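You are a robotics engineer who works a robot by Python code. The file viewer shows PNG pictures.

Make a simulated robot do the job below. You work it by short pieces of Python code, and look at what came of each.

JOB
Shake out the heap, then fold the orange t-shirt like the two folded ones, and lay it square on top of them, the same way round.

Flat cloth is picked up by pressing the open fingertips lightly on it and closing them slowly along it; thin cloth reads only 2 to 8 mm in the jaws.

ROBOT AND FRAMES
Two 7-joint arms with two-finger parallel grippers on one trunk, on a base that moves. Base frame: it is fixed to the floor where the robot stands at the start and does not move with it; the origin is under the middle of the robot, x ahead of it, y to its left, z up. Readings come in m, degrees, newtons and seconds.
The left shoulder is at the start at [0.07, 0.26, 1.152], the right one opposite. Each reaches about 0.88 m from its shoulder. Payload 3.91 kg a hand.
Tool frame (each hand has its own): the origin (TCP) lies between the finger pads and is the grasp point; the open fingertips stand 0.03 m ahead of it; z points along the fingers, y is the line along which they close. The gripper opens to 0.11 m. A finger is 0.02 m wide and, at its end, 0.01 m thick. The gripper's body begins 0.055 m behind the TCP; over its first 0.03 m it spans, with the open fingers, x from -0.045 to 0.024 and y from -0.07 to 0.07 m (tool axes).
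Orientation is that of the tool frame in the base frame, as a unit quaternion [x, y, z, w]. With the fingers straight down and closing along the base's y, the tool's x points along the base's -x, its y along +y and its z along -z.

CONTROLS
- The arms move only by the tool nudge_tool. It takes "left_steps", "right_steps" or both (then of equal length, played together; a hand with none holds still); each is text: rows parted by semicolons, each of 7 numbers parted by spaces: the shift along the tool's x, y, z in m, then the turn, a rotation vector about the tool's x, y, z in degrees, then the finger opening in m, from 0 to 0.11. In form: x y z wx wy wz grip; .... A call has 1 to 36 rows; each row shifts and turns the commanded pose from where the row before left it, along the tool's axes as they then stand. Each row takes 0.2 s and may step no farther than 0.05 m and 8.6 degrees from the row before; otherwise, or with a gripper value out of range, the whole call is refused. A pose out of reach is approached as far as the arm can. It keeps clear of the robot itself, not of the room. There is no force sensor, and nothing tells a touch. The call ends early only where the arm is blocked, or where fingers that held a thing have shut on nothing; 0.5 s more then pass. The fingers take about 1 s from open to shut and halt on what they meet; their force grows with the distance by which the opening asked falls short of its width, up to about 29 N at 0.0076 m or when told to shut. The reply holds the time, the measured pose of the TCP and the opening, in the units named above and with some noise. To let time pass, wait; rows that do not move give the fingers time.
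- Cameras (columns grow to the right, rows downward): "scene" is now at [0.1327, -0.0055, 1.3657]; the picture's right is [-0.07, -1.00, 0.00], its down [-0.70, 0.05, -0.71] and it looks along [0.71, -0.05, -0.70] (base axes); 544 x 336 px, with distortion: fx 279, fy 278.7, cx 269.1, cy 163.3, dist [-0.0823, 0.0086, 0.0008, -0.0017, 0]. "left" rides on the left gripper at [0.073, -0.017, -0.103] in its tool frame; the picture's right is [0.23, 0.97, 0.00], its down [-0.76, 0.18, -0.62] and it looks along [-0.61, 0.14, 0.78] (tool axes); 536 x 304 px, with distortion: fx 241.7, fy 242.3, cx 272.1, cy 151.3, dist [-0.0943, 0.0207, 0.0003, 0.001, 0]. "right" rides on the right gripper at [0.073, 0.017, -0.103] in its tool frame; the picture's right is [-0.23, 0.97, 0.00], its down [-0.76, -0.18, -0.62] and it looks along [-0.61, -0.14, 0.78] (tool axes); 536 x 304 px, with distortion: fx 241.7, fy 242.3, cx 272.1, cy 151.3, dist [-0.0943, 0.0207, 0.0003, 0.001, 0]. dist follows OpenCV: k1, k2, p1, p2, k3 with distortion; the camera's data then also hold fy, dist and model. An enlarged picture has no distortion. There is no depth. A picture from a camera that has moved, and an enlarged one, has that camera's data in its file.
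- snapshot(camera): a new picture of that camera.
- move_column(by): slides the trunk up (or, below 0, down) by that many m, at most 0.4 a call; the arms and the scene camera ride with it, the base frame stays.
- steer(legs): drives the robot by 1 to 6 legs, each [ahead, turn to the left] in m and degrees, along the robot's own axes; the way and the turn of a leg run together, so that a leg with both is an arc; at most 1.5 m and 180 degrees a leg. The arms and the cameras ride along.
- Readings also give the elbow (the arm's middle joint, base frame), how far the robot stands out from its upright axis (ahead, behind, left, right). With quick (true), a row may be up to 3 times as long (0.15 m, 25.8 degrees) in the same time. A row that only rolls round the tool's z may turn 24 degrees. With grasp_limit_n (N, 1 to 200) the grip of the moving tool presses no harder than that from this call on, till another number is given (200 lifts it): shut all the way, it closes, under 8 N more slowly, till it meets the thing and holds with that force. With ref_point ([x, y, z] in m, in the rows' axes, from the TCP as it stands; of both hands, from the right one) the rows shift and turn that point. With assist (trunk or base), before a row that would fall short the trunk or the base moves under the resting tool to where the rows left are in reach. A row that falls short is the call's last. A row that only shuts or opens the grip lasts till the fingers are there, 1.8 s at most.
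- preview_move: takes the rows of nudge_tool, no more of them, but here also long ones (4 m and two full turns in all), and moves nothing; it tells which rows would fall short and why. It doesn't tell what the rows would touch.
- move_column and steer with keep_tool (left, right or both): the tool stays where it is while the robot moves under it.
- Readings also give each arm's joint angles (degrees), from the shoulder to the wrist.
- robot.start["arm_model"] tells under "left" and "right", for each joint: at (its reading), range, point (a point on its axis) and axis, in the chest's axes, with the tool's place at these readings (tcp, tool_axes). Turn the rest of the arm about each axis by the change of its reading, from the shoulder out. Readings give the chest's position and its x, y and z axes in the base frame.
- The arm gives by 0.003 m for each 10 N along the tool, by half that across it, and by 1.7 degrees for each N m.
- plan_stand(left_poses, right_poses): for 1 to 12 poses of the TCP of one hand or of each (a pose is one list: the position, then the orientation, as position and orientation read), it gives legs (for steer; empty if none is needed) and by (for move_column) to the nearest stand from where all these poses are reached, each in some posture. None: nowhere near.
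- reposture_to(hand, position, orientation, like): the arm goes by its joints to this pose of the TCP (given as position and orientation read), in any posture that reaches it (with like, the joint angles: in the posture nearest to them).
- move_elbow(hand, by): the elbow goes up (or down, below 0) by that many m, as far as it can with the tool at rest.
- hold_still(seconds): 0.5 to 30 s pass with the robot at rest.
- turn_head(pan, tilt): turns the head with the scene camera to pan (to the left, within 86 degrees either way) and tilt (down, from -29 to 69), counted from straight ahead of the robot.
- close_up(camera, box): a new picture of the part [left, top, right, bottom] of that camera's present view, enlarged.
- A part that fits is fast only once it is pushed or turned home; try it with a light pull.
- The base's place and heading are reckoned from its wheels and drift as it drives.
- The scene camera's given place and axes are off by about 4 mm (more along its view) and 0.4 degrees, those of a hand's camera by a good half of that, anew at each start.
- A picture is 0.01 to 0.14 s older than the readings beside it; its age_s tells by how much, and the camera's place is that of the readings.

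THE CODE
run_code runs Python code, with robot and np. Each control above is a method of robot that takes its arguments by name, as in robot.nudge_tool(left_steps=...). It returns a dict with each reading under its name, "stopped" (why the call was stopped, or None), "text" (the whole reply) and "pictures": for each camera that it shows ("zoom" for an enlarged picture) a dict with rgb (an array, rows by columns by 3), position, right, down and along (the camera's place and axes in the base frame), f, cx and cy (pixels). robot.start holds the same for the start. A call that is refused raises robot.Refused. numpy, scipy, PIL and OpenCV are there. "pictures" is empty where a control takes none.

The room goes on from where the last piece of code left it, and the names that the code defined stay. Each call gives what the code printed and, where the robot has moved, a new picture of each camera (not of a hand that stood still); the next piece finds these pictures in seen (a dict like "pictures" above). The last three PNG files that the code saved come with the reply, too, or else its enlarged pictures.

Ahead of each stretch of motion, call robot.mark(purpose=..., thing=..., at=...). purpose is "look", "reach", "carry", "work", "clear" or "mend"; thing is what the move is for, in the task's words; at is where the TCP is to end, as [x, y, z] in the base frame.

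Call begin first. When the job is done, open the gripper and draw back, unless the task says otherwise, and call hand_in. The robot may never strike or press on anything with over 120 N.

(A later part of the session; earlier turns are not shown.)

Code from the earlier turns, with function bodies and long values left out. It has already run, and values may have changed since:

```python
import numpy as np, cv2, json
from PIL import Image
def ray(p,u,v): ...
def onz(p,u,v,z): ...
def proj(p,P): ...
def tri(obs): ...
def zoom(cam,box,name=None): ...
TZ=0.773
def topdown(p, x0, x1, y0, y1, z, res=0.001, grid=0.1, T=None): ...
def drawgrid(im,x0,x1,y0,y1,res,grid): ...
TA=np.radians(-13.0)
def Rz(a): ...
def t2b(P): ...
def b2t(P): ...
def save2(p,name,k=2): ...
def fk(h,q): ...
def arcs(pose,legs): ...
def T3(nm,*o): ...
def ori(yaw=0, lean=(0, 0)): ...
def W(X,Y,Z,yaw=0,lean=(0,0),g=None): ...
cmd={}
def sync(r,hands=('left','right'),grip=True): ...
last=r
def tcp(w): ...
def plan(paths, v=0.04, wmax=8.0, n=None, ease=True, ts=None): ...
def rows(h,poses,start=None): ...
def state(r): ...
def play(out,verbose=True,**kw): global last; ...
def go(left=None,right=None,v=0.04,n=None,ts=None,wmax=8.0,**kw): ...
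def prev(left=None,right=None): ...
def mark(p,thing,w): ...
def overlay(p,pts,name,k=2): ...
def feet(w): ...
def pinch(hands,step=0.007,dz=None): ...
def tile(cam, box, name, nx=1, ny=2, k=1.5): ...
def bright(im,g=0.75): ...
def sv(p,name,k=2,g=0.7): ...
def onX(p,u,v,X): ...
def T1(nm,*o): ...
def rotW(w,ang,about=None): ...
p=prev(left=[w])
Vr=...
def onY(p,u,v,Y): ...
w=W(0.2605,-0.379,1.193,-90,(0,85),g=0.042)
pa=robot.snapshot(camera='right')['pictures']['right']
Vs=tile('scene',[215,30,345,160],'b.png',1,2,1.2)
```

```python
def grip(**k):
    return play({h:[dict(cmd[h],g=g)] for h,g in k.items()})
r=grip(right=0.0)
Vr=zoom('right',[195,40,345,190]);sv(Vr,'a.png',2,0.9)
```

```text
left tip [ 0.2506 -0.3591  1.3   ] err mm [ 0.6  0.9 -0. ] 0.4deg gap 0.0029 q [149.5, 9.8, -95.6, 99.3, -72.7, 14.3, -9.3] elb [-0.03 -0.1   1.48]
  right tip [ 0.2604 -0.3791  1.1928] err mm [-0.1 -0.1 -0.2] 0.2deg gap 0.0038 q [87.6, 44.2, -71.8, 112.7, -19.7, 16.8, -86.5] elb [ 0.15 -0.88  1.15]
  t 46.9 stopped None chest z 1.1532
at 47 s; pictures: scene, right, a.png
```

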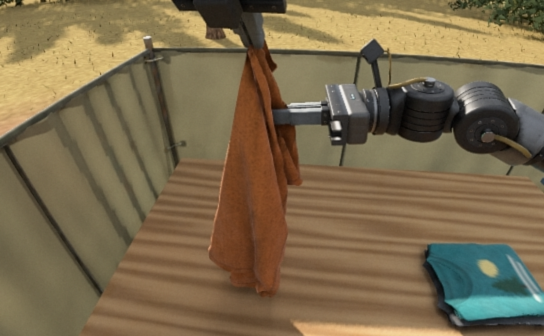

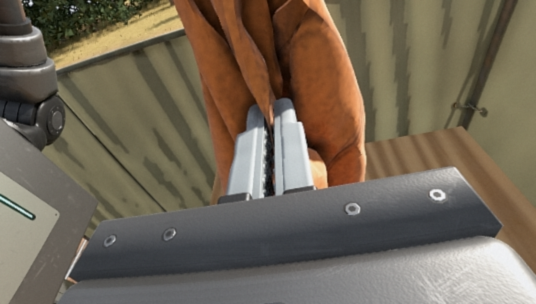

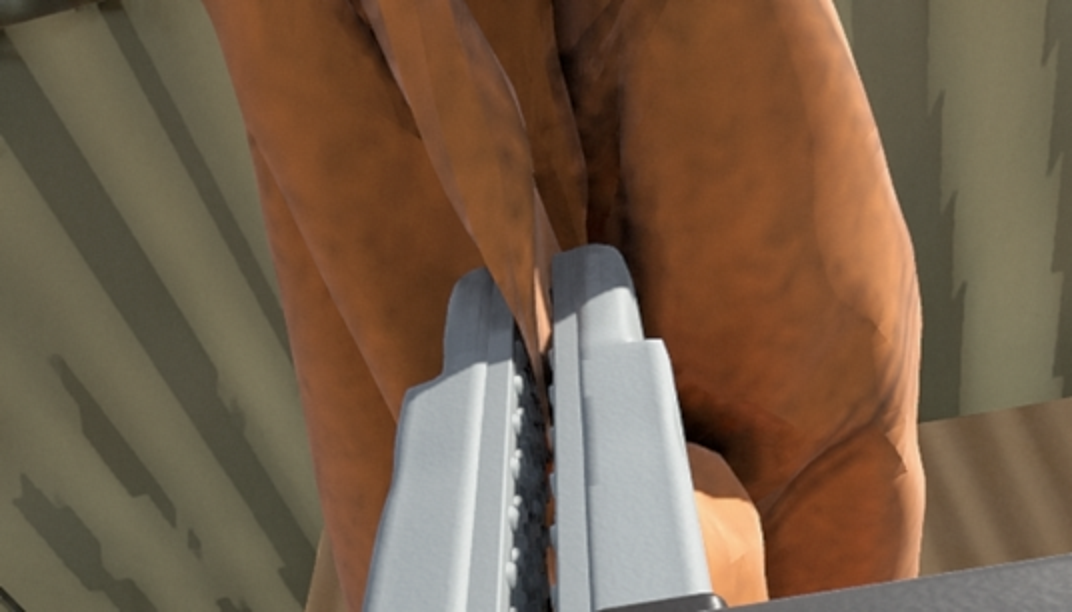

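```python
sc=seen['scene']
print('rail',[onY(sc,*uv,0.06) for uv in [(0,143),(75,98),(146,54)]])
wl=W(0.25,-0.43,1.27,90,(0,-55));wr=W(0.25,-0.52,1.32,-90,(0,25))
wl2=W(0.25,-0.36,1.22,90,(0,-60),g=0.05)
p=prev(left=[wl,wl2],right=[wr,wr])
if 'every row' in p['text']:
    mark('work','the orange t-shirt (hand it over by the shoulder)',wr)
    r=go(left=[wl],right=[wr],v=0.03,wmax=7.5)
    r=grip(left=0.04)
    mark('reach','the orange t-shirt (second shoulder)',wl2)
    r=go(left=[wl2],v=0.03)
```

```text
rail [array([0.1935, 0.06  , 1.1617]), array([0.3855, 0.06  , 1.1564]), array([0.7315, 0.06  , 1.158 ])]
every row is in reach
  left tip [ 0.2506 -0.4299  1.2707] err mm [0.6 0.1 0.7] 0.5deg gap 0.0028 q [123.7, 21.2, -91.5, 86.3, -34.4, 44.3, -79.4] elb [ 0.07 -0.01  1.35]
  right tip [ 0.2505 -0.5193  1.3196] err mm [ 0.5  0.7 -0.4] 0.2deg gap 0.0038 q [153.8, 18.7, -125.3, 73.0, -71.0, 73.1, -113.0] elb [ 0.02 -0.75  1.47]
  t 49.8 stopped None chest z 1.1522
  left tip [ 0.2507 -0.4289  1.2702] err mm [0.7 1.1 0.2] 0.2deg gap 0.0398 q [124.0, 21.1, -91.7, 86.2, -34.6, 44.6, -79.5] elb [ 0.07 -0.01  1.36]
  right tip [ 0.251  -0.5194  1.32  ] err mm [1.  0.6 0. ] 0.2deg gap 0.0038 q [153.9, 18.7, -125.5, 73.0, -71.0, 73.2, -113.1] elb [ 0.02 -0.75  1.47]
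  t 50.6 stopped None chest z 1.1522
  left tip [ 0.2506 -0.3594  1.2201] err mm [0.6 0.6 0.1] 0.4deg gap 0.0508 q [116.7, 33.3, -91.8, 96.0, -31.2, 42.0, -84.5] elb [0.06 0.06 1.3 ]
  right tip [ 0.2509 -0.5191  1.3198] err mm [ 0.9  0.9 -0.2] 0.2deg gap 0.0038 q [153.9, 18.7, -125.4, 73.0, -71.0, 73.1, -113.1] elb [ 0.02 -0.75  1.47]
  t 52.4 stopped None chest z 1.1522
at 52 s; pictures: scene, right, left
```

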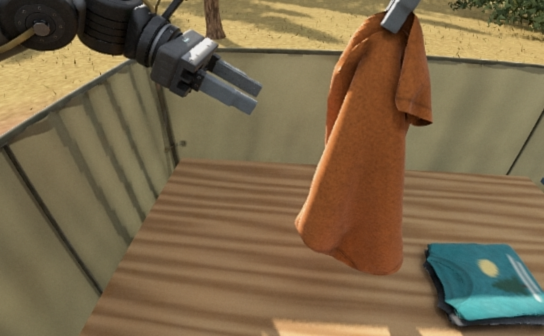

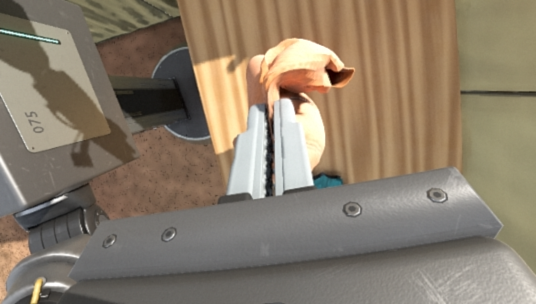

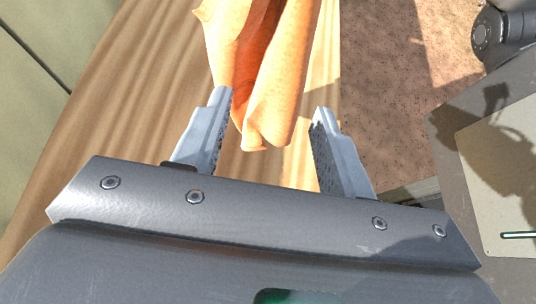

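```python
def svd(V,name,g):
    Image.fromarray(bright(V['rgb'],g)).save(name)
Vs=tile('scene',[285,0,445,280],'a.png',1,3,1.1)
Vl=tile('left',[175,0,335,160],None,1,2,1.3);svd(Vl,'b.png',1.6)
Vr=tile('right',[225,20,375,180],None,1,2,1.3);svd(Vr,'c.png',1.6)
```

```text
at 54 s; pictures: a.png, b.png, c.png
```

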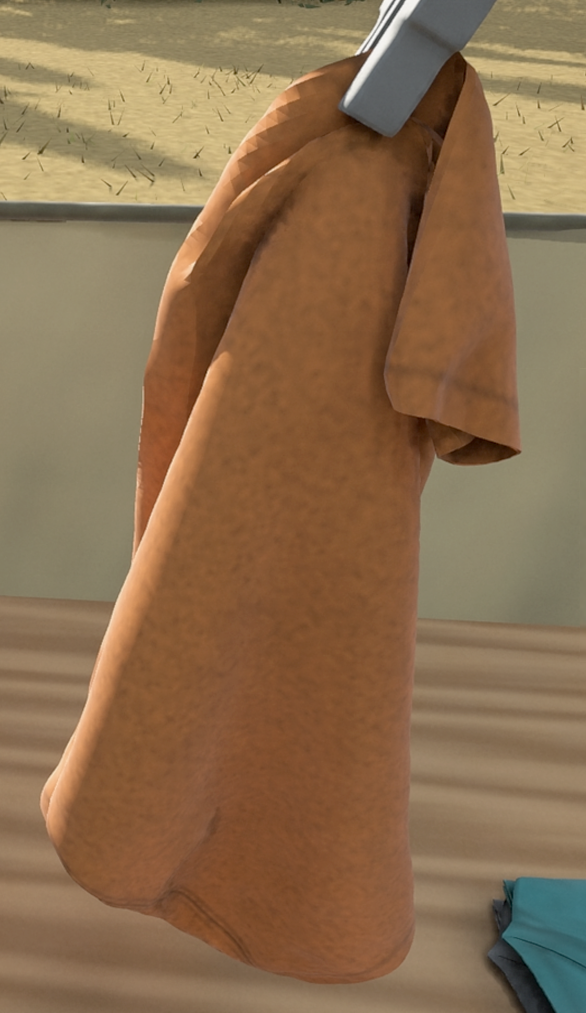

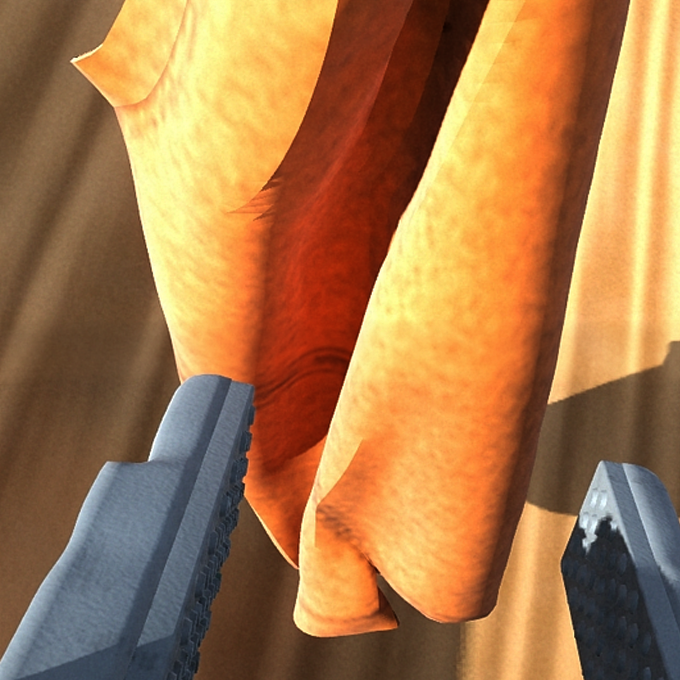

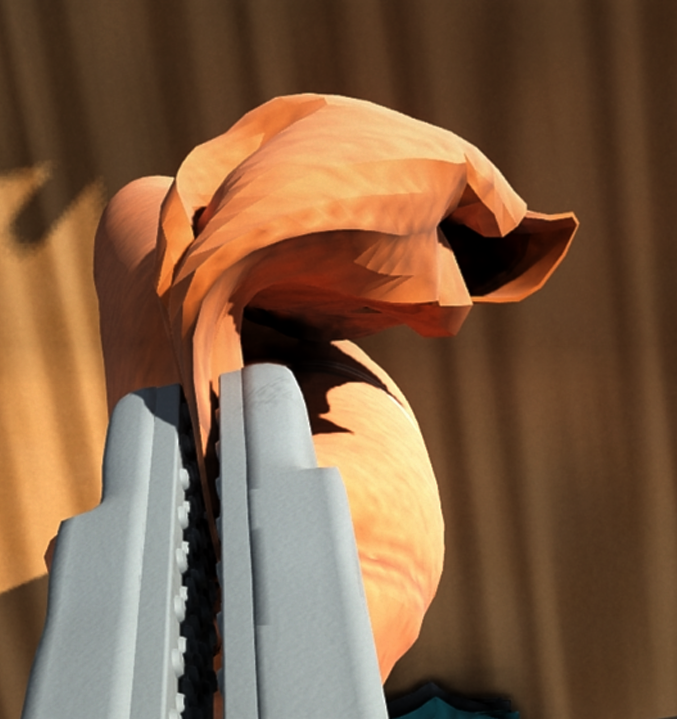

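```python
T1('neckB',(Vl,72,62),(Vr,578,215))
T1('hemcurl',(Vl,318,505),(Vs,45,800))
for yaw,ln in [(-15,(10,15)),(-20,(15,15)),(-10,(20,10)),(-25,(0,20))]:
    print(yaw,ln);prev(right=[W(0.24,-0.53,1.33,yaw,ln)])
```

```text
neckB [ 0.3411 -0.4947  1.1608] [0.0007, 0.0007]
hemcurl [ 0.2469 -0.4498  0.9947] [0.0278, 0.0278]
-15 (10, 15)
every row is in reach
-20 (15, 15)
every row is in reach
-10 (20, 10)
right hand would fall short: row 1 (row 1: joint 1, 7 at its end (1 is at the shoulder); short by 0.002 m and 4.0 degrees; another posture of the arm reaches the last pose; with assist the robot looks for a place from which the rows are in reach)
-25 (0, 20)
every row is in reach
at 54 s; pictures: scene
```

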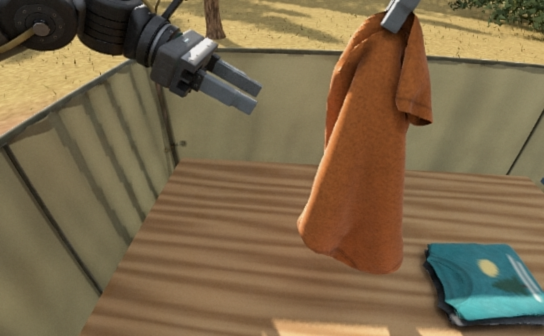

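```python
def column(by,**k):
    global last
    z0=last['chest position'][2]
    r=robot.move_column(by=by,**k);last=r
    sync(r,grip=False);state(r);return r
mark('work','the orange t-shirt (turn its free shoulder to the left hand)',W(0.23,-0.56,1.48,-20,(10,15)))
r=column(0.15)
wr=W(0.23,-0.56,1.48,-20,(10,15));wl=W(0.27,-0.35,1.28,90,(0,-75),g=0.05)
p=prev(left=[wl],right=[wr])
if 'every row' in p['text']:
    r=go(left=[wl],right=[wr],v=0.03,wmax=7)
    r=robot.hold_still(seconds=1.0)
    Vs=tile('scene',[285,0,465,290],'a.png',1,3,1.1)
    Vl=tile('left',[165,0,355,190],None,1,2,1.3);svd(Vl,'b.png',1.3)
```

```text
left tip [ 0.2522 -0.3592  1.3692] err mm [0. 0. 0.] 0.0deg gap 0.0508 q [117.3, 33.3, -93.2, 96.0, -29.8, 42.3, -84.1] elb [0.06 0.06 1.45]
  right tip [ 0.2514 -0.5199  1.4691] err mm [0. 0. 0.] 0.0deg gap 0.0038 q [153.9, 18.9, -125.2, 73.2, -71.0, 72.9, -112.9] elb [ 0.02 -0.75  1.62]
  t 56.9 stopped None chest z 1.3023
every row is in reach
  left tip [ 0.2691 -0.3499  1.2812] err mm [-0.9  0.1  1.2] 0.2deg gap 0.0508 q [97.8, 39.1, -91.8, 100.2, -15.7, 35.6, -92.7] elb [0.07 0.1  1.34]
  right tip [ 0.2291 -0.5595  1.4815] err mm [-0.9  0.5  1.5] 0.2deg gap 0.0037 q [169.8, 16.8, -142.9, 87.3, -47.9, 70.4, -169.4] elb [-0.07 -0.75  1.66]
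  t 60.2 stopped None chest z 1.3023
at 62 s; pictures: scene, right, left, a.png, b.png
```

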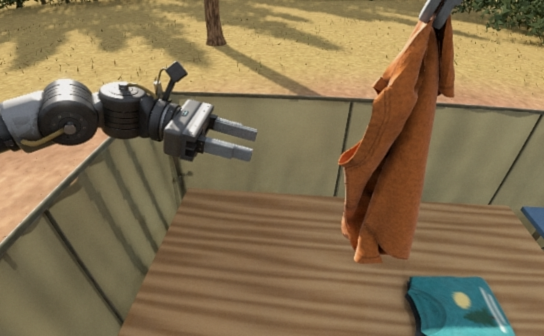

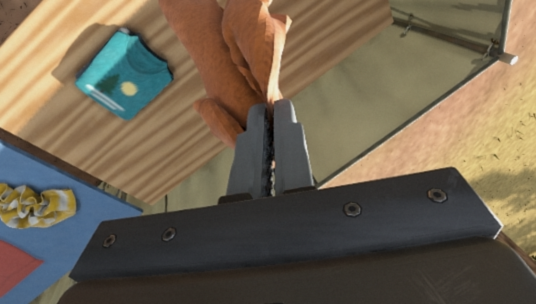

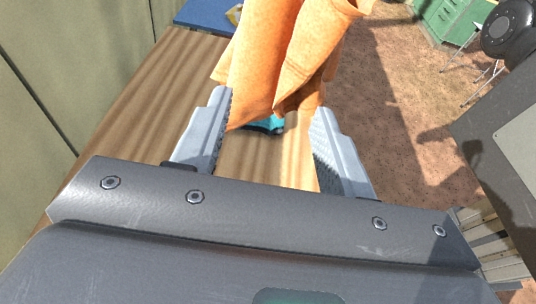

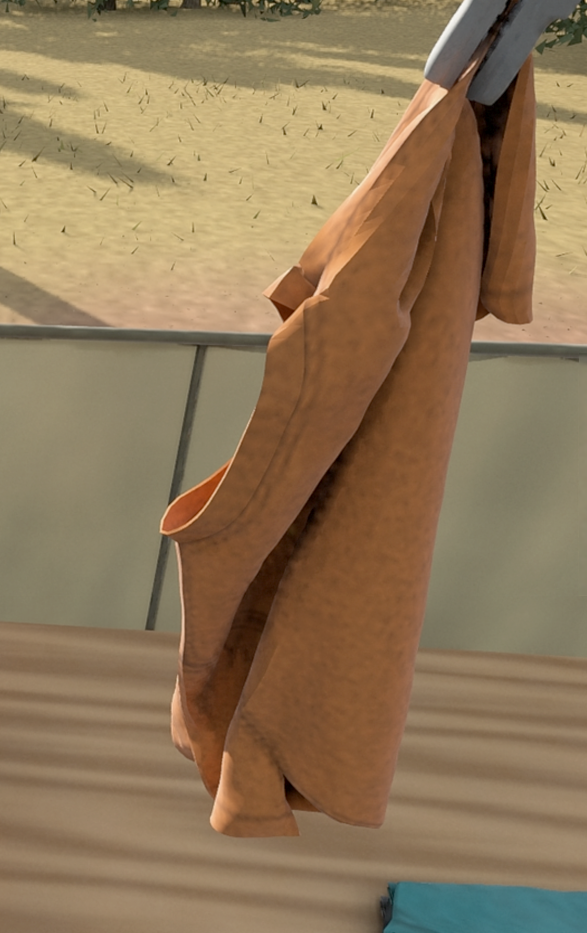

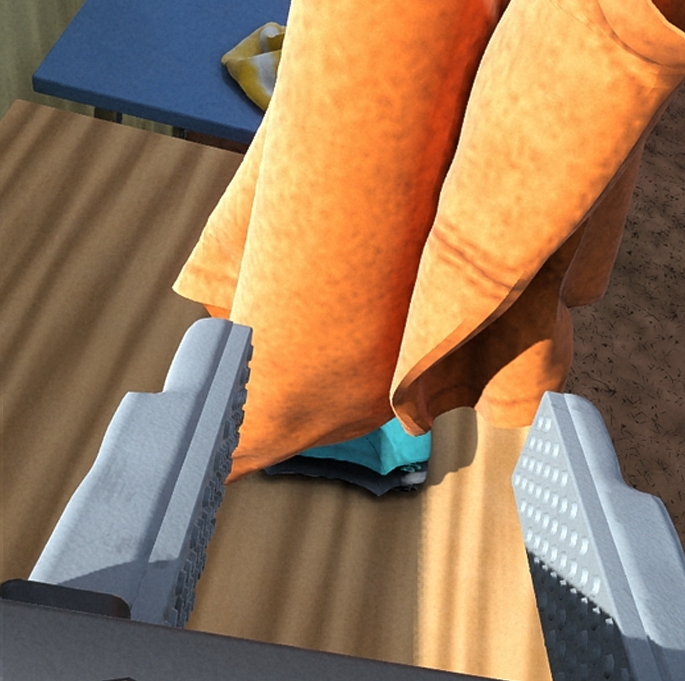

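```python
T1('TB',(Vs,183,665),(Vl,518,287))
T1('neckBst',(Vs,178,543),(Vl,668,88))
T1('sl',(Vs,172,735),(Vl,392,400))
T1('sl2',(Vs,190,758),(Vl,415,433))
zz=zoom('scene',[325,140,395,235]);sv(zz,'a.png',2,0.7)
zl=zoom('left',[255,0,385,125]);sv(zl,'b.png',2,1.5)
zr=zoom('right',[190,0,330,130]);sv(zr,'c.png',2,1.0)
```

```text
TB [ 0.2107 -0.5028  1.2067] [0.0035, 0.0035]
neckBst [ 0.1999 -0.4835  1.2938] [0.0011, 0.0011]
sl [ 0.2389 -0.5159  1.1222] [0.0073, 0.0073]
sl2 [ 0.2269 -0.5228  1.107 ] [0.0003, 0.0003]
at 62 s; pictures: a.png, b.png, c.png
```

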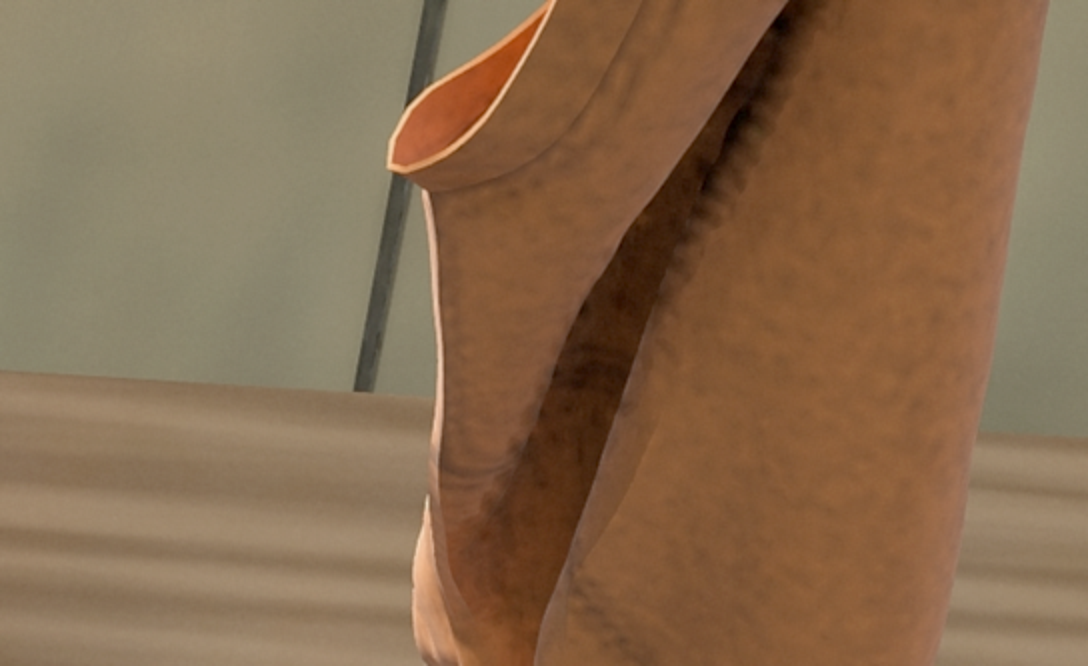

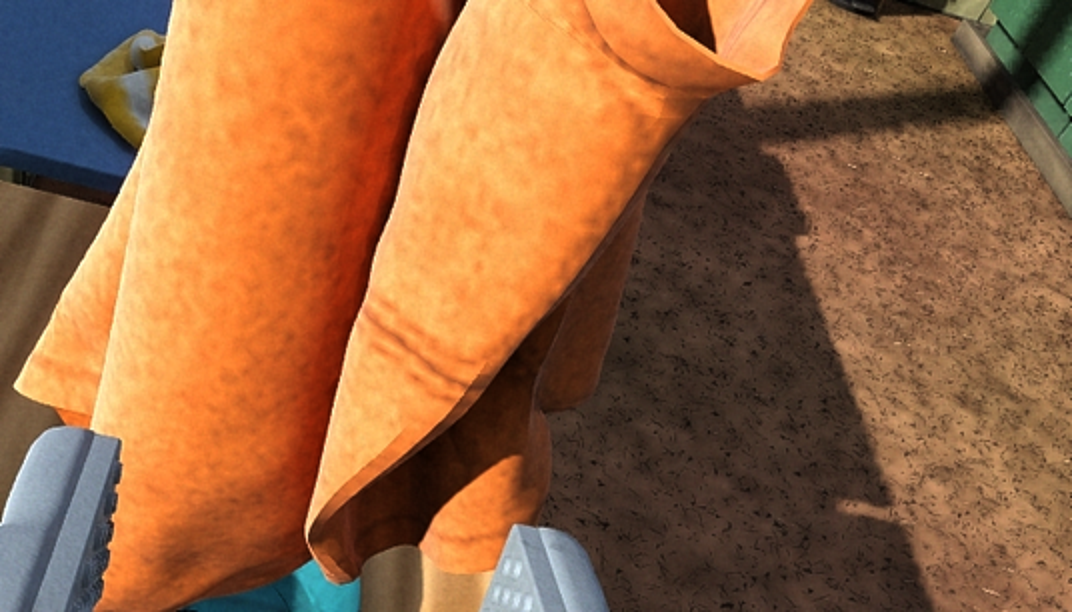

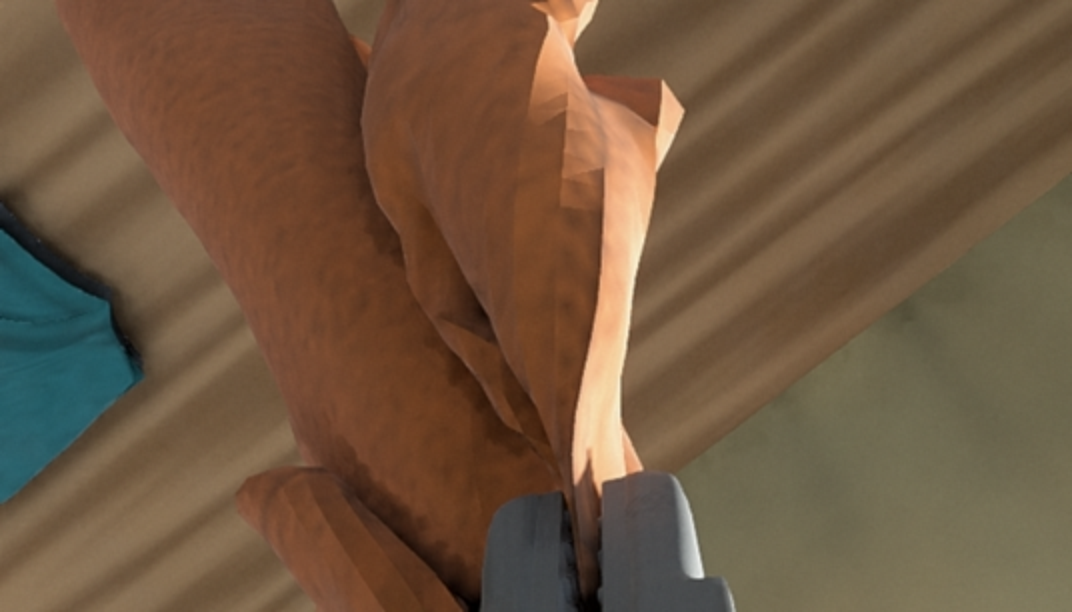

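```python
TB=T1('TB',(zz,437/2,465/2),(zl,485/2,383/2))
T1('nB',(zz,390/2,168/2),(zl,768/2,80/2))
tb=b2t(TB)
d=np.array([np.sin(np.radians(42)),-np.cos(np.radians(42))])
ln=tuple(80*d)
def WB(s,g): return W(tb[0]+s*d[0]+0.002,tb[1]+s*d[1]+0.002,tb[2]+0.002,132,ln,g=g)
p=prev(left=[WB(-0.04,0.045),WB(0.021,0.042)])
if 'every row' in p['text']:
    mark('reach','the orange t-shirt (second shoulder)',WB(0.021,0.042))
    r=go(left=[WB(-0.04,0.045),WB(0.021,0.042)],v=0.028)
    zz=zoom('scene',[310,140,410,240]);sv(zz,'a.png',2,0.7)
```

```text
TB [ 0.2095 -0.5012  1.2093] [0.003, 0.003]
nB [ 0.1899 -0.473   1.3074] [0.0019, 0.0019]
every row is in reach
  left tip [ 0.2244 -0.5144  1.2126] err mm [-1.2  0.4  1.2] 0.0deg gap 0.0418 q [85.5, 13.9, -93.6, 127.5, -8.0, -59.7, -85.4] elb [ 0.14 -0.05  1.27]
  right tip [ 0.2293 -0.5594  1.4812] err mm [-0.7  0.6  1.2] 0.2deg gap 0.0037 q [169.5, 16.9, -142.2, 87.0, -49.2, 70.2, -170.2] elb [-0.06 -0.75  1.66]
  t 64.3 stopped None chest z 1.3017
at 65 s; pictures: scene, left, a.png
```

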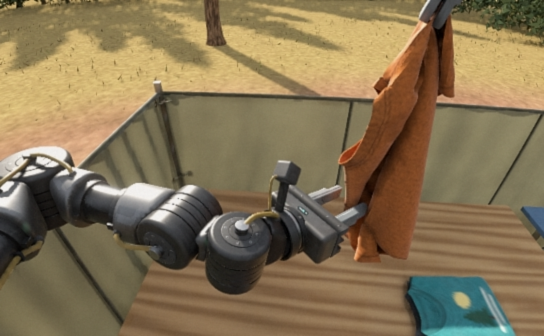

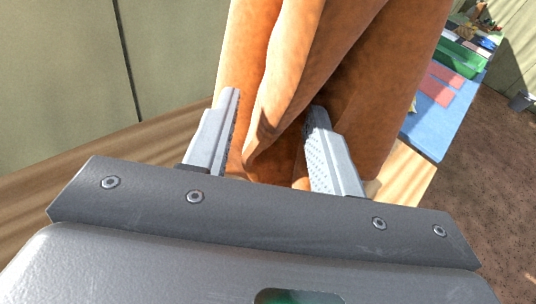

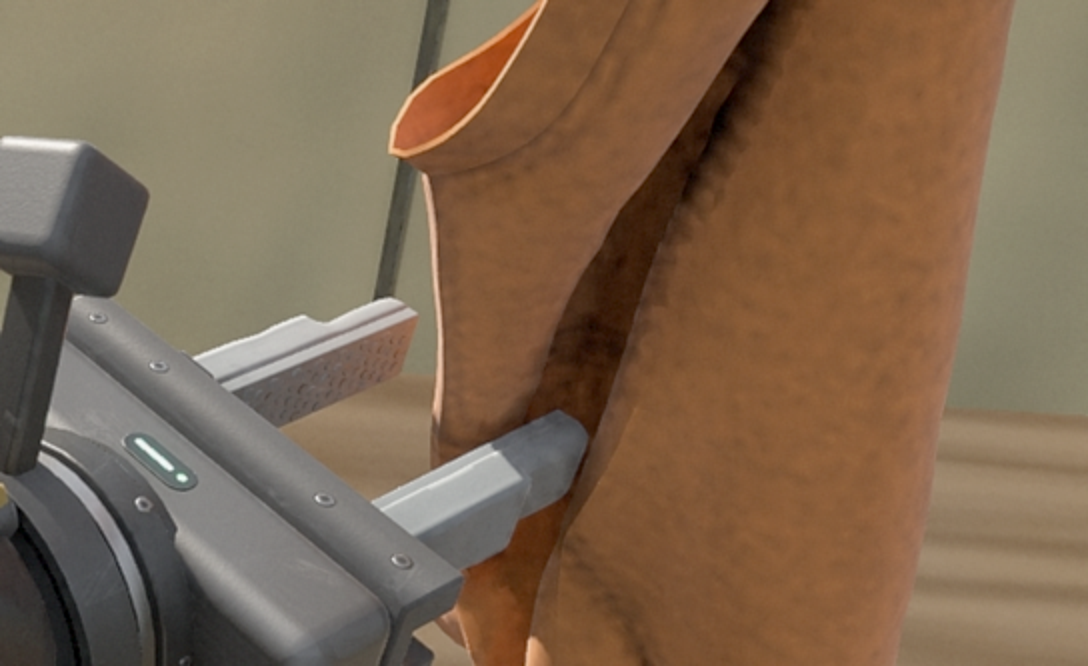

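```python
r=grip(left=0.0)
YC=-0.42
wl=W(0.24,YC+0.138,1.40,90,(10,-20));wr=W(0.24,YC-0.138,1.40,-90,(10,20))
p=prev(left=[wl],right=[wr])
if 'every row' in p['text'] and r['left_finger_gap']>0.0015:
    mark('work','the orange t-shirt (spread it by the shoulders)',wl)
    r=go(left=[wl],right=[wr],v=0.03,wmax=7)
```

```text
left tip [ 0.2244 -0.5153  1.2118] err mm [-1.2 -0.5  0.4] 0.0deg gap 0.0024 q [85.4, 13.9, -93.6, 127.5, -7.9, -59.7, -85.6] elb [ 0.14 -0.05  1.27]
  right tip [ 0.2295 -0.5598  1.481 ] err mm [-0.5  0.2  1. ] 0.2deg gap 0.0037 q [169.5, 16.9, -142.2, 87.0, -49.2, 70.2, -170.2] elb [-0.06 -0.75  1.66]
  t 66.1 stopped None chest z 1.3017
every row is in reach
  left tip [ 0.2392 -0.282   1.4016] err mm [-0.8 -0.   1.6] 0.2deg gap 0.0024 q [143.9, 19.3, -107.6, 86.3, -66.3, 50.1, -105.6] elb [-0.01 -0.03  1.59]
  right tip [ 0.2401 -0.5568  1.4013] err mm [0.1 1.2 1.3] 0.2deg gap 0.0038 q [151.3, 33.6, -112.4, 98.9, -69.3, 47.9, -99.4] elb [ 0.02 -0.84  1.59]
  t 69.3 stopped None chest z 1.3031
at 69 s; pictures: scene, right, left
```

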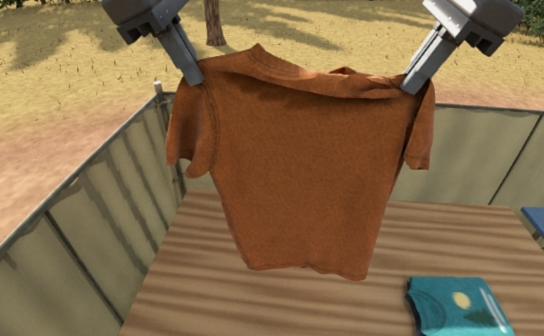

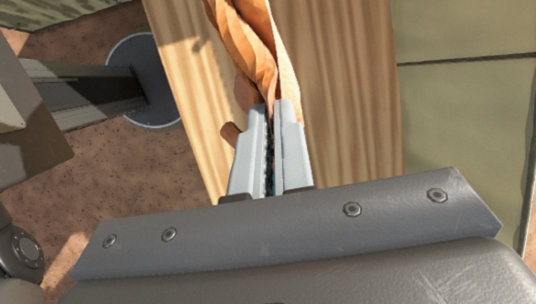

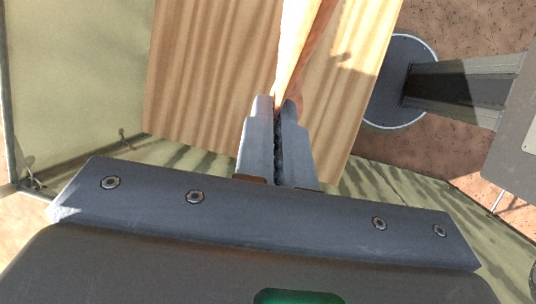

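```python
Vs=tile('scene',[155,20,455,295],'a.png',2,3,1.0)
zz=zoom('scene',[300,45,440,125]);sv(zz,'b.png',2,0.7)
zr=zoom('right',[180,0,340,140]);sv(zr,'c.png',2,1.2)
```

```text
at 71 s; pictures: a.png, b.png, c.png
```

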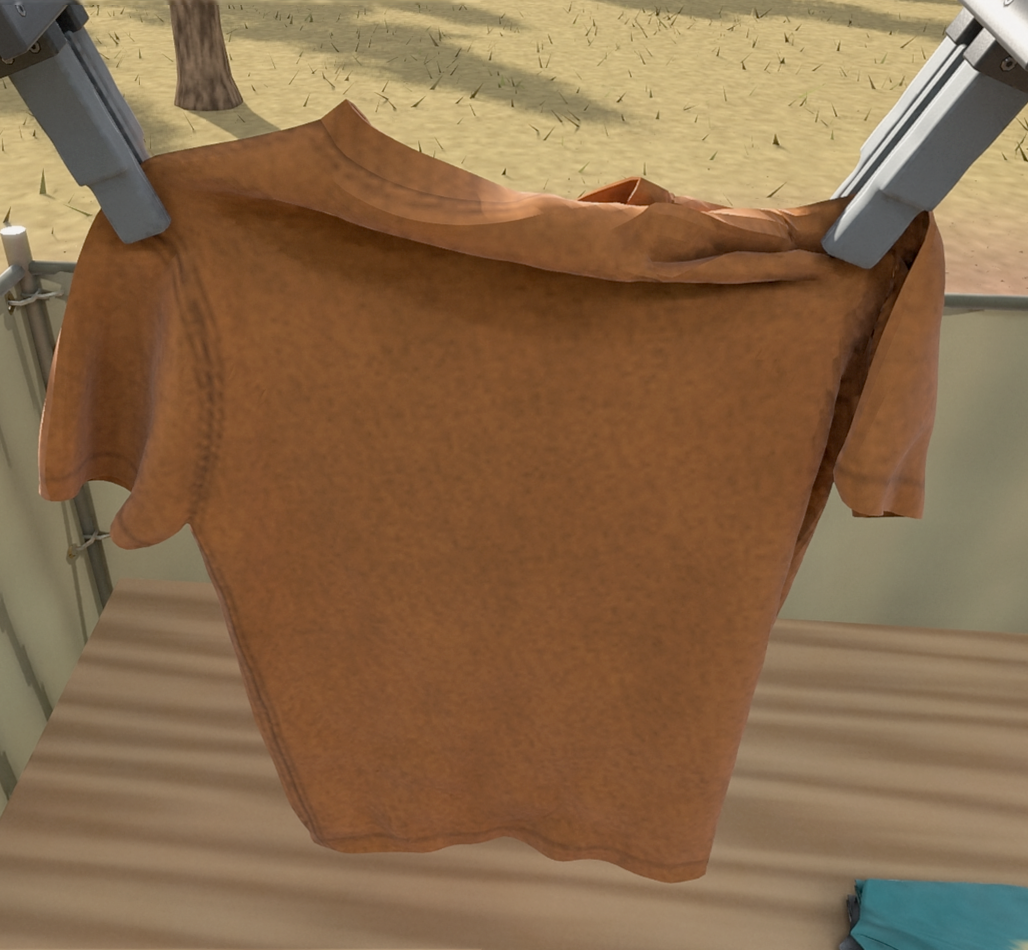

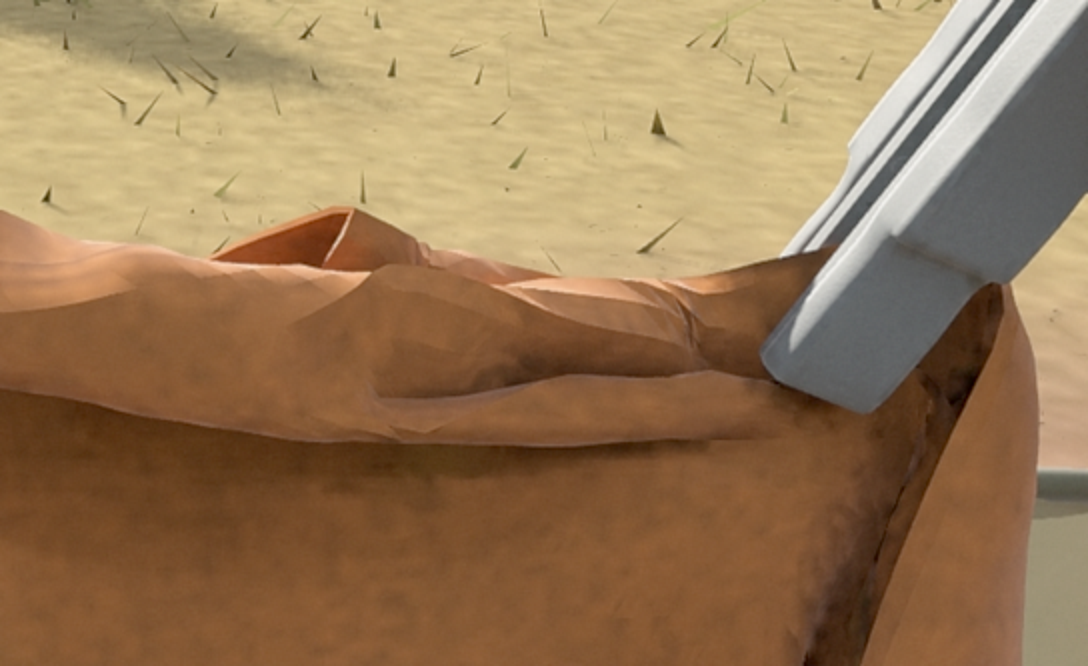

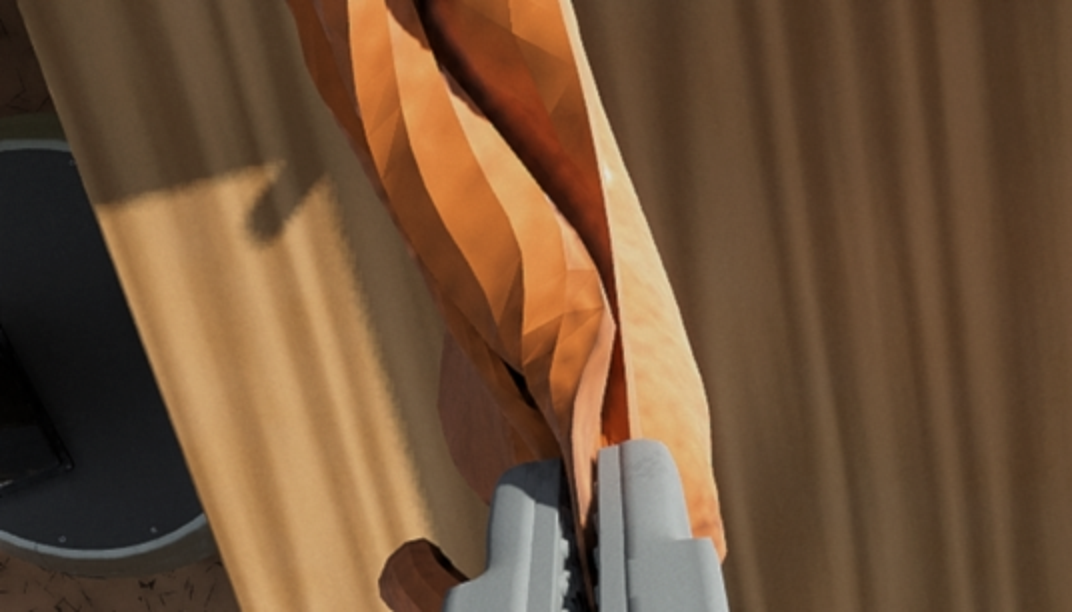

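```python
for nm,uv in dict(tipL=(147,238),tipR=(845,260),neckL=(347,100),neckR=(640,178),pitL=(190,522),hemL=(318,843),hemR=(706,877),cuffL=(42,498),cuffL2=(125,548),cuffR=(922,516),seamLtop=(150,158)).items():
    print(nm,onX(Vs,*uv,0.24))
```

```text
tipL [ 0.24   -0.2722  1.3939]
tipR [ 0.24   -0.5579  1.3941]
neckL [ 0.24   -0.3587  1.4502]
neckR [ 0.24   -0.4723  1.4241]
pitL [ 0.24   -0.2714  1.2426]
hemL [ 0.24   -0.327   0.9646]
hemR [ 0.24   -0.5923  0.9613]
cuffL [ 0.24   -0.1942  1.2531]
cuffL2 [ 0.24   -0.2333  1.2224]
cuffR [ 0.24   -0.6292  1.2705]
seamLtop [ 0.24   -0.2786  1.4269]
at 71 s; pictures: none, as the robot has not moved
```

```python
def pair(X,Z,half,lx=10,ly=20,yc=None,g=None):
    yc=YC if yc is None else yc
    return W(X,yc+half,Z,90,(lx,-ly),g=g),W(X,yc-half,Z,-90,(lx,ly),g=g)
seq=[(0.24,1.41,0.143),(0.25,1.44,0.146),(0.30,1.49,0.142),(0.30,1.49,0.142),(0.22,1.37,0.147),(0.22,1.37,0.147),(0.30,1.48,0.138),(0.30,1.48,0.138),(0.22,1.37,0.147),(0.22,1.37,0.147),(0.29,1.46,0.14),(0.29,1.46,0.14),(0.23,1.38,0.147),(0.23,1.38,0.147),(0.24,1.40,0.146)]
out={'left':[],'right':[]}
for X,Z,hf in seq:
    a,b=pair(X,Z,hf,g=0.0);out['left'].append(a);out['right'].append(b)
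p=prev(left=out['left'],right=out['right'])
if 'every row' in p['text']:
    mark('work','the orange t-shirt (shake it out)',out['left'][-1])
    r=play(out,quick=True)
    r=robot.hold_still(seconds=2.0)
    Vs=tile('scene',[155,20,455,310],'a.png',2,3,1.0)
```

```text
every row is in reach
  left tip [ 0.2383 -0.2753  1.4015] err mm [-1.7 -1.3  1.5] 0.2deg gap 0.0024 q [145.2, 20.0, -110.3, 87.0, -63.9, 51.4, -105.2] elb [-0.02 -0.03  1.6 ]
  right tip [ 0.239  -0.5663  1.4016] err mm [-1.  -0.3  1.6] 0.1deg gap 0.0037 q [153.4, 34.1, -115.8, 99.4, -67.0, 49.1, -99.4] elb [ 0.01 -0.84  1.59]
  t 75.5 stopped None chest z 1.3026
at 79 s; pictures: scene, right, left, a.png
```

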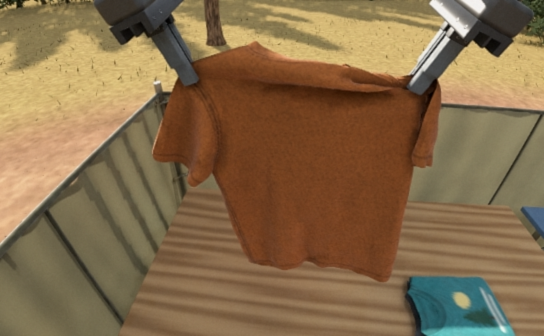

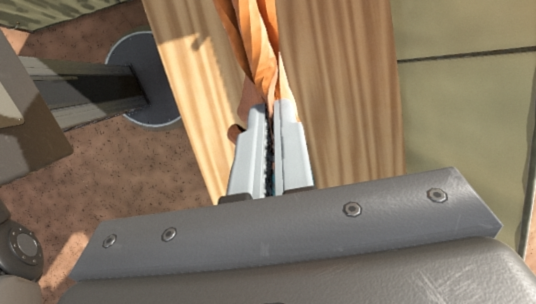

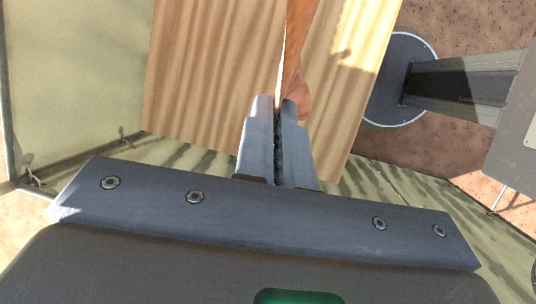

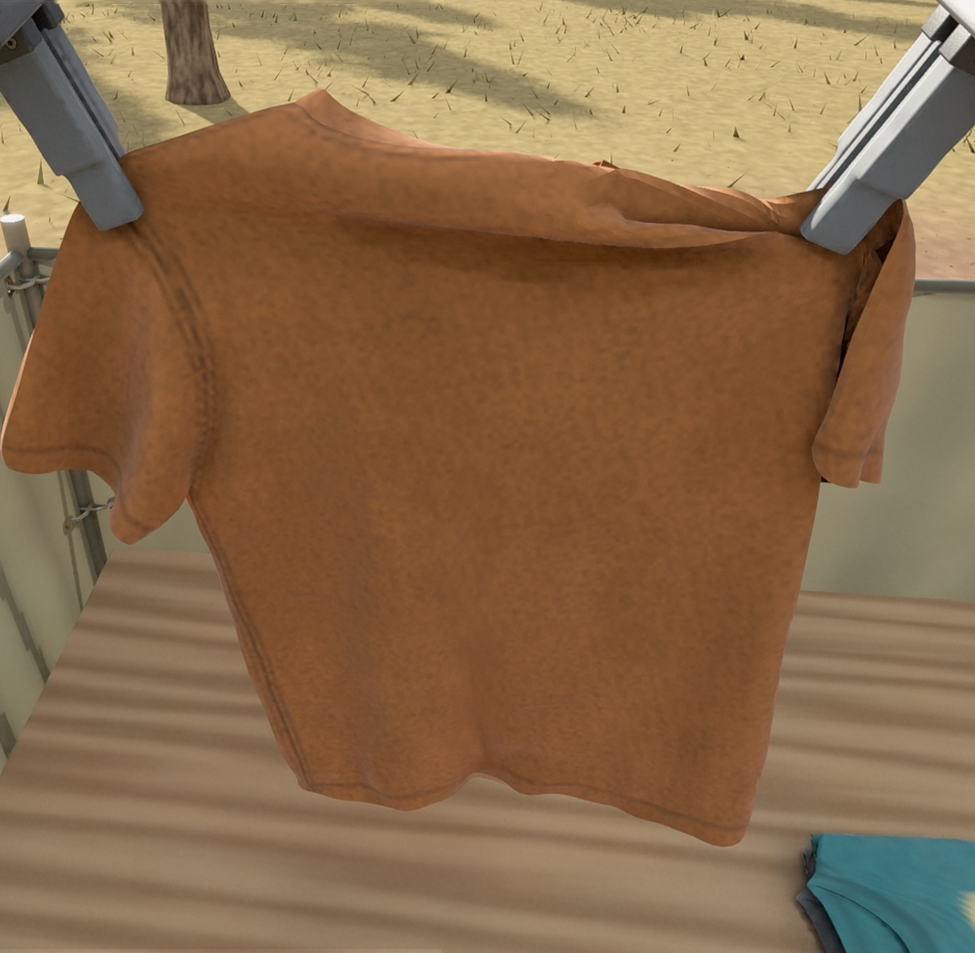

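```python
for nm,uv in dict(tipL=(120,225),tipR=(825,245),neckL=(320,90),pitL=(188,495),hemL=(303,787),hemR=(742,843),cuffL=(3,460),cuffR=(860,485)).items():
    print(nm,onX(Vs,*uv,0.24))
zz=zoom('scene',[320,50,450,130]);sv(zz,'a.png',2,0.6)
Vr=tile('right',[195,0,335,165],None,1,2,1.4);svd(Vr,'b.png',1.0)
Vl=tile('left',[215,0,355,165],None,1,2,1.4);svd(Vl,'c.png',1.0)
```

```text
tipL [ 0.24   -0.2633  1.3935]
tipR [ 0.24   -0.5672  1.3947]
neckL [ 0.24   -0.355   1.4515]
pitL [ 0.24   -0.2758  1.2426]
hemL [ 0.24   -0.3286  0.98  ]
hemR [ 0.24   -0.6442  0.9544]
cuffL [ 0.24   -0.1751  1.2597]
cuffR [ 0.24   -0.6214  1.2724]
at 80 s; pictures: a.png, b.png, c.png
```

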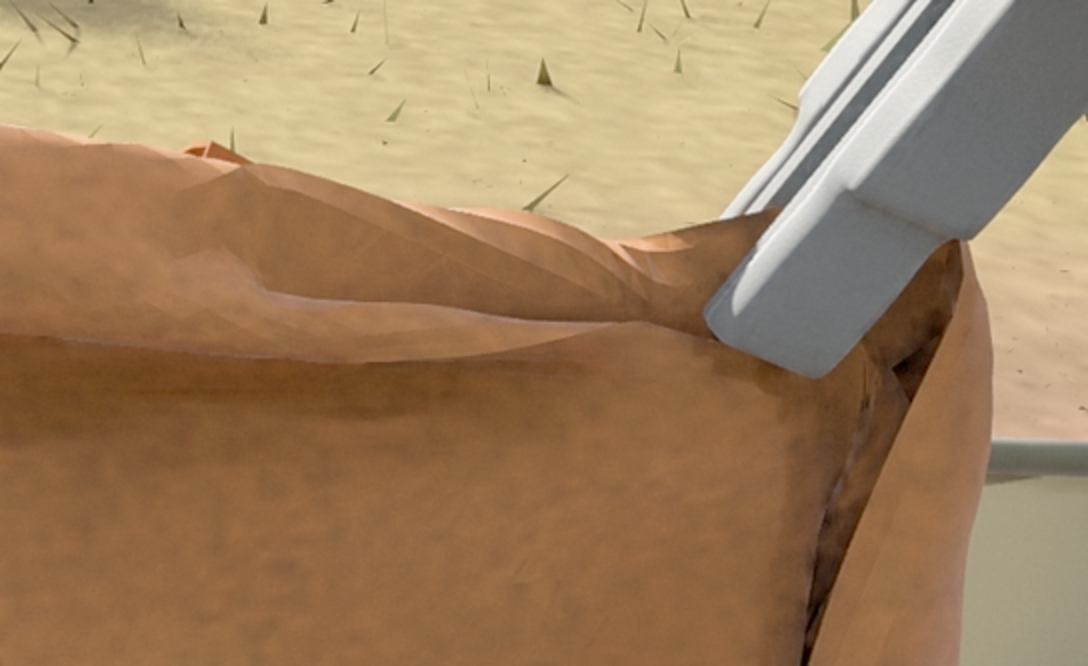

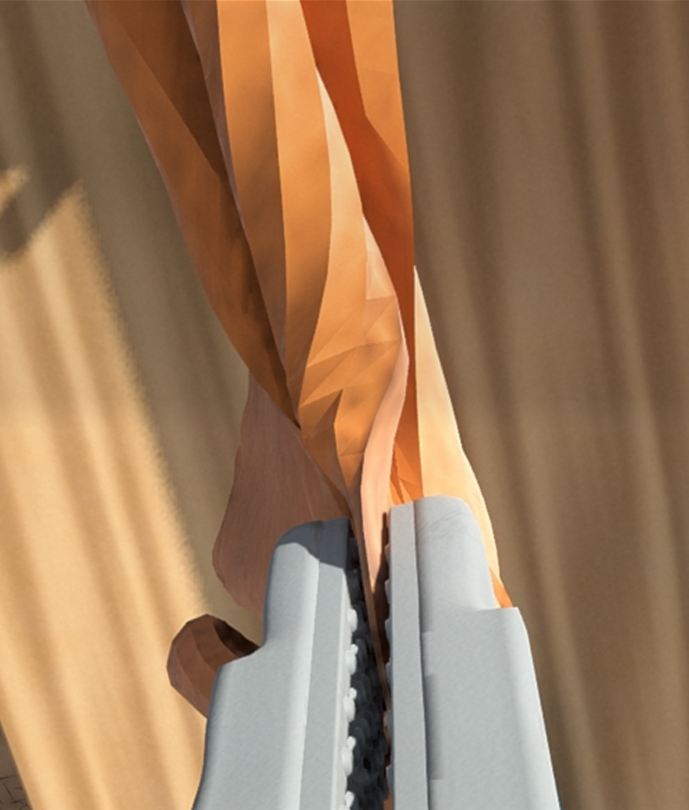

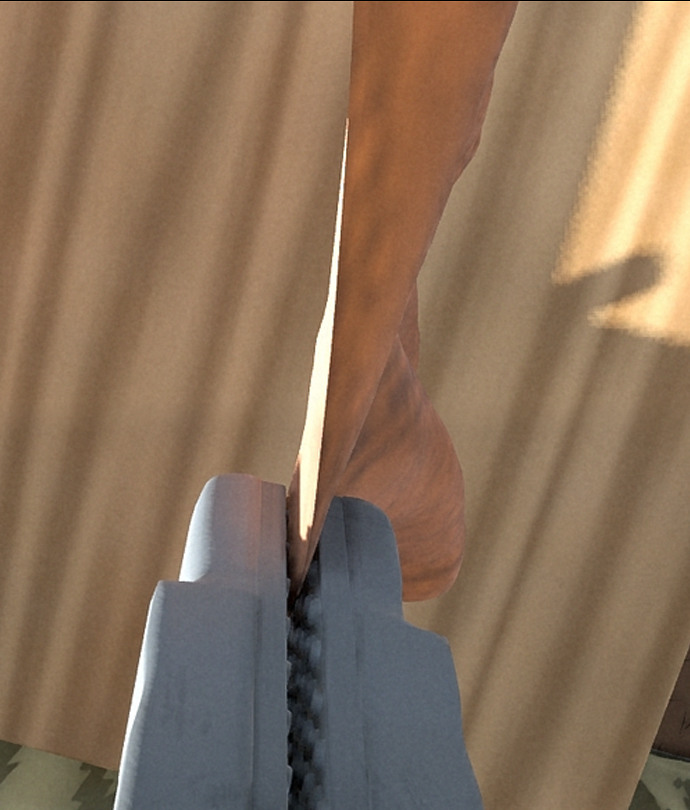

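```python
def drive(legs,**k):
    global last
    r=robot.steer(legs=legs,**k);last=r
    sync(r,grip=False);state(r)
    x,y,h=r['robot x, y, heading'];print('  robot (table frame)',b2t([x,y,0])[:2],h-np.degrees(TA));return r
mark('carry','the orange t-shirt (lay it flat)',W(0.12,-0.33,1.27,90,(10,-20)))
r=drive([[-0.115,-6.0]])
r=column(-0.13)
```

```text
left tip [ 0.1377 -0.3331  1.4007] err mm [0. 0. 0.] 0.0deg gap 0.0024 q [145.2, 19.9, -110.3, 87.0, -63.9, 51.3, -105.2] elb [-0.09 -0.06  1.6 ]
  right tip [ 0.109  -0.6223  1.4008] err mm [0. 0. 0.] 0.0deg gap 0.0037 q [153.4, 34.1, -115.8, 99.5, -67.0, 48.9, -99.3] elb [-0.14 -0.87  1.59]
  t 82.0 stopped None chest z 1.3026
  robot (table frame) [-0.3721 -0.4272] 0.3000000000000007
  left tip [ 0.1366 -0.3338  1.2717] err mm [0. 0. 0.] 0.0deg gap 0.0024 q [145.2, 19.9, -110.3, 87.0, -63.8, 51.2, -105.1] elb [-0.09 -0.06  1.47]
  right tip [ 0.1079 -0.6219  1.2724] err mm [0. 0. 0.] 0.0deg gap 0.0037 q [153.4, 34.0, -115.7, 99.4, -67.0, 49.0, -99.3] elb [-0.14 -0.87  1.46]
  t 84.2 stopped None chest z 1.1733
at 84 s; pictures: scene, right, left
```

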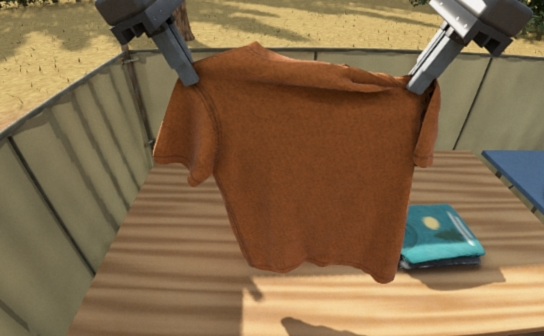

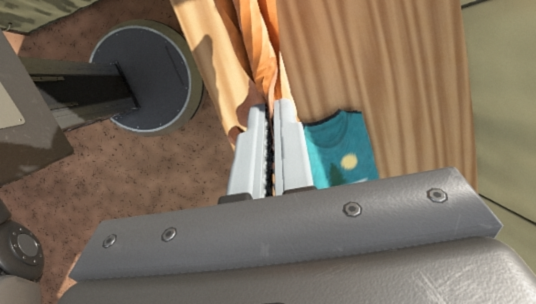

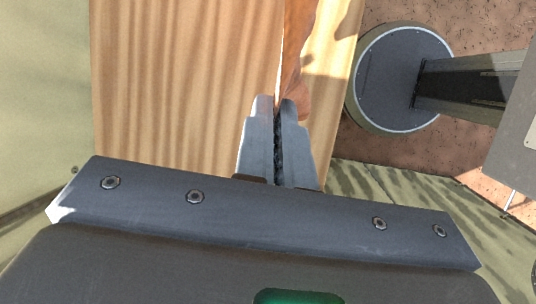

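```python
ims=[topdown(seen[c],-0.15,0.8,-1.1,0.1,TZ,0.002,T=t2b) for c in ('scene','left','right')]
Image.fromarray(np.vstack([np.hstack(ims[:2]),np.hstack([ims[2],ims[2]*0])])).save('a.png')
def pair2(X,Z,half,lx=10,ly=20,dX=0,dZ=0,yc=None,g=None):
    yc=YC if yc is None else yc
    return W(X,yc+half,Z,90,(lx,-ly),g=g),W(X+dX,yc-half,Z+dZ,-90,(lx,ly),g=g)
seq=[pair2(-0.04,1.27,0.144,20,20,0,-0.03),pair2(-0.04,1.12,0.144,20,20,0,-0.03),pair2(0.15,0.95,0.144,15,15,-0.02,-0.02),pair2(0.40,0.80,0.144,10,10,-0.03,0),pair2(0.40,0.78,0.144,0,10,-0.03,0)]
p=prev(left=[a for a,b in seq],right=[b for a,b in seq])
```

```text
left hand would fall short: row 2, 3, 4, 5 (row 2: joint 4 at its end (1 is at the shoulder); short by 0.064 m and 0.0 degrees; no clear posture reaches the last pose from here; it does with the base 0.1 m ahead and 0.0 to the left; with assist the robot looks for a place from which the rows are in reach)
right hand would fall short: row 2, 3, 5 (row 2: joint 1, 4 at its end (1 is at the shoulder); short by 0.094 m and 0.0 degrees; the last pose is in reach with the trunk moved by -0.05 m; with assist the robot looks for a place from which the rows are in reach)
at 86 s; pictures: scene, a.png
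```

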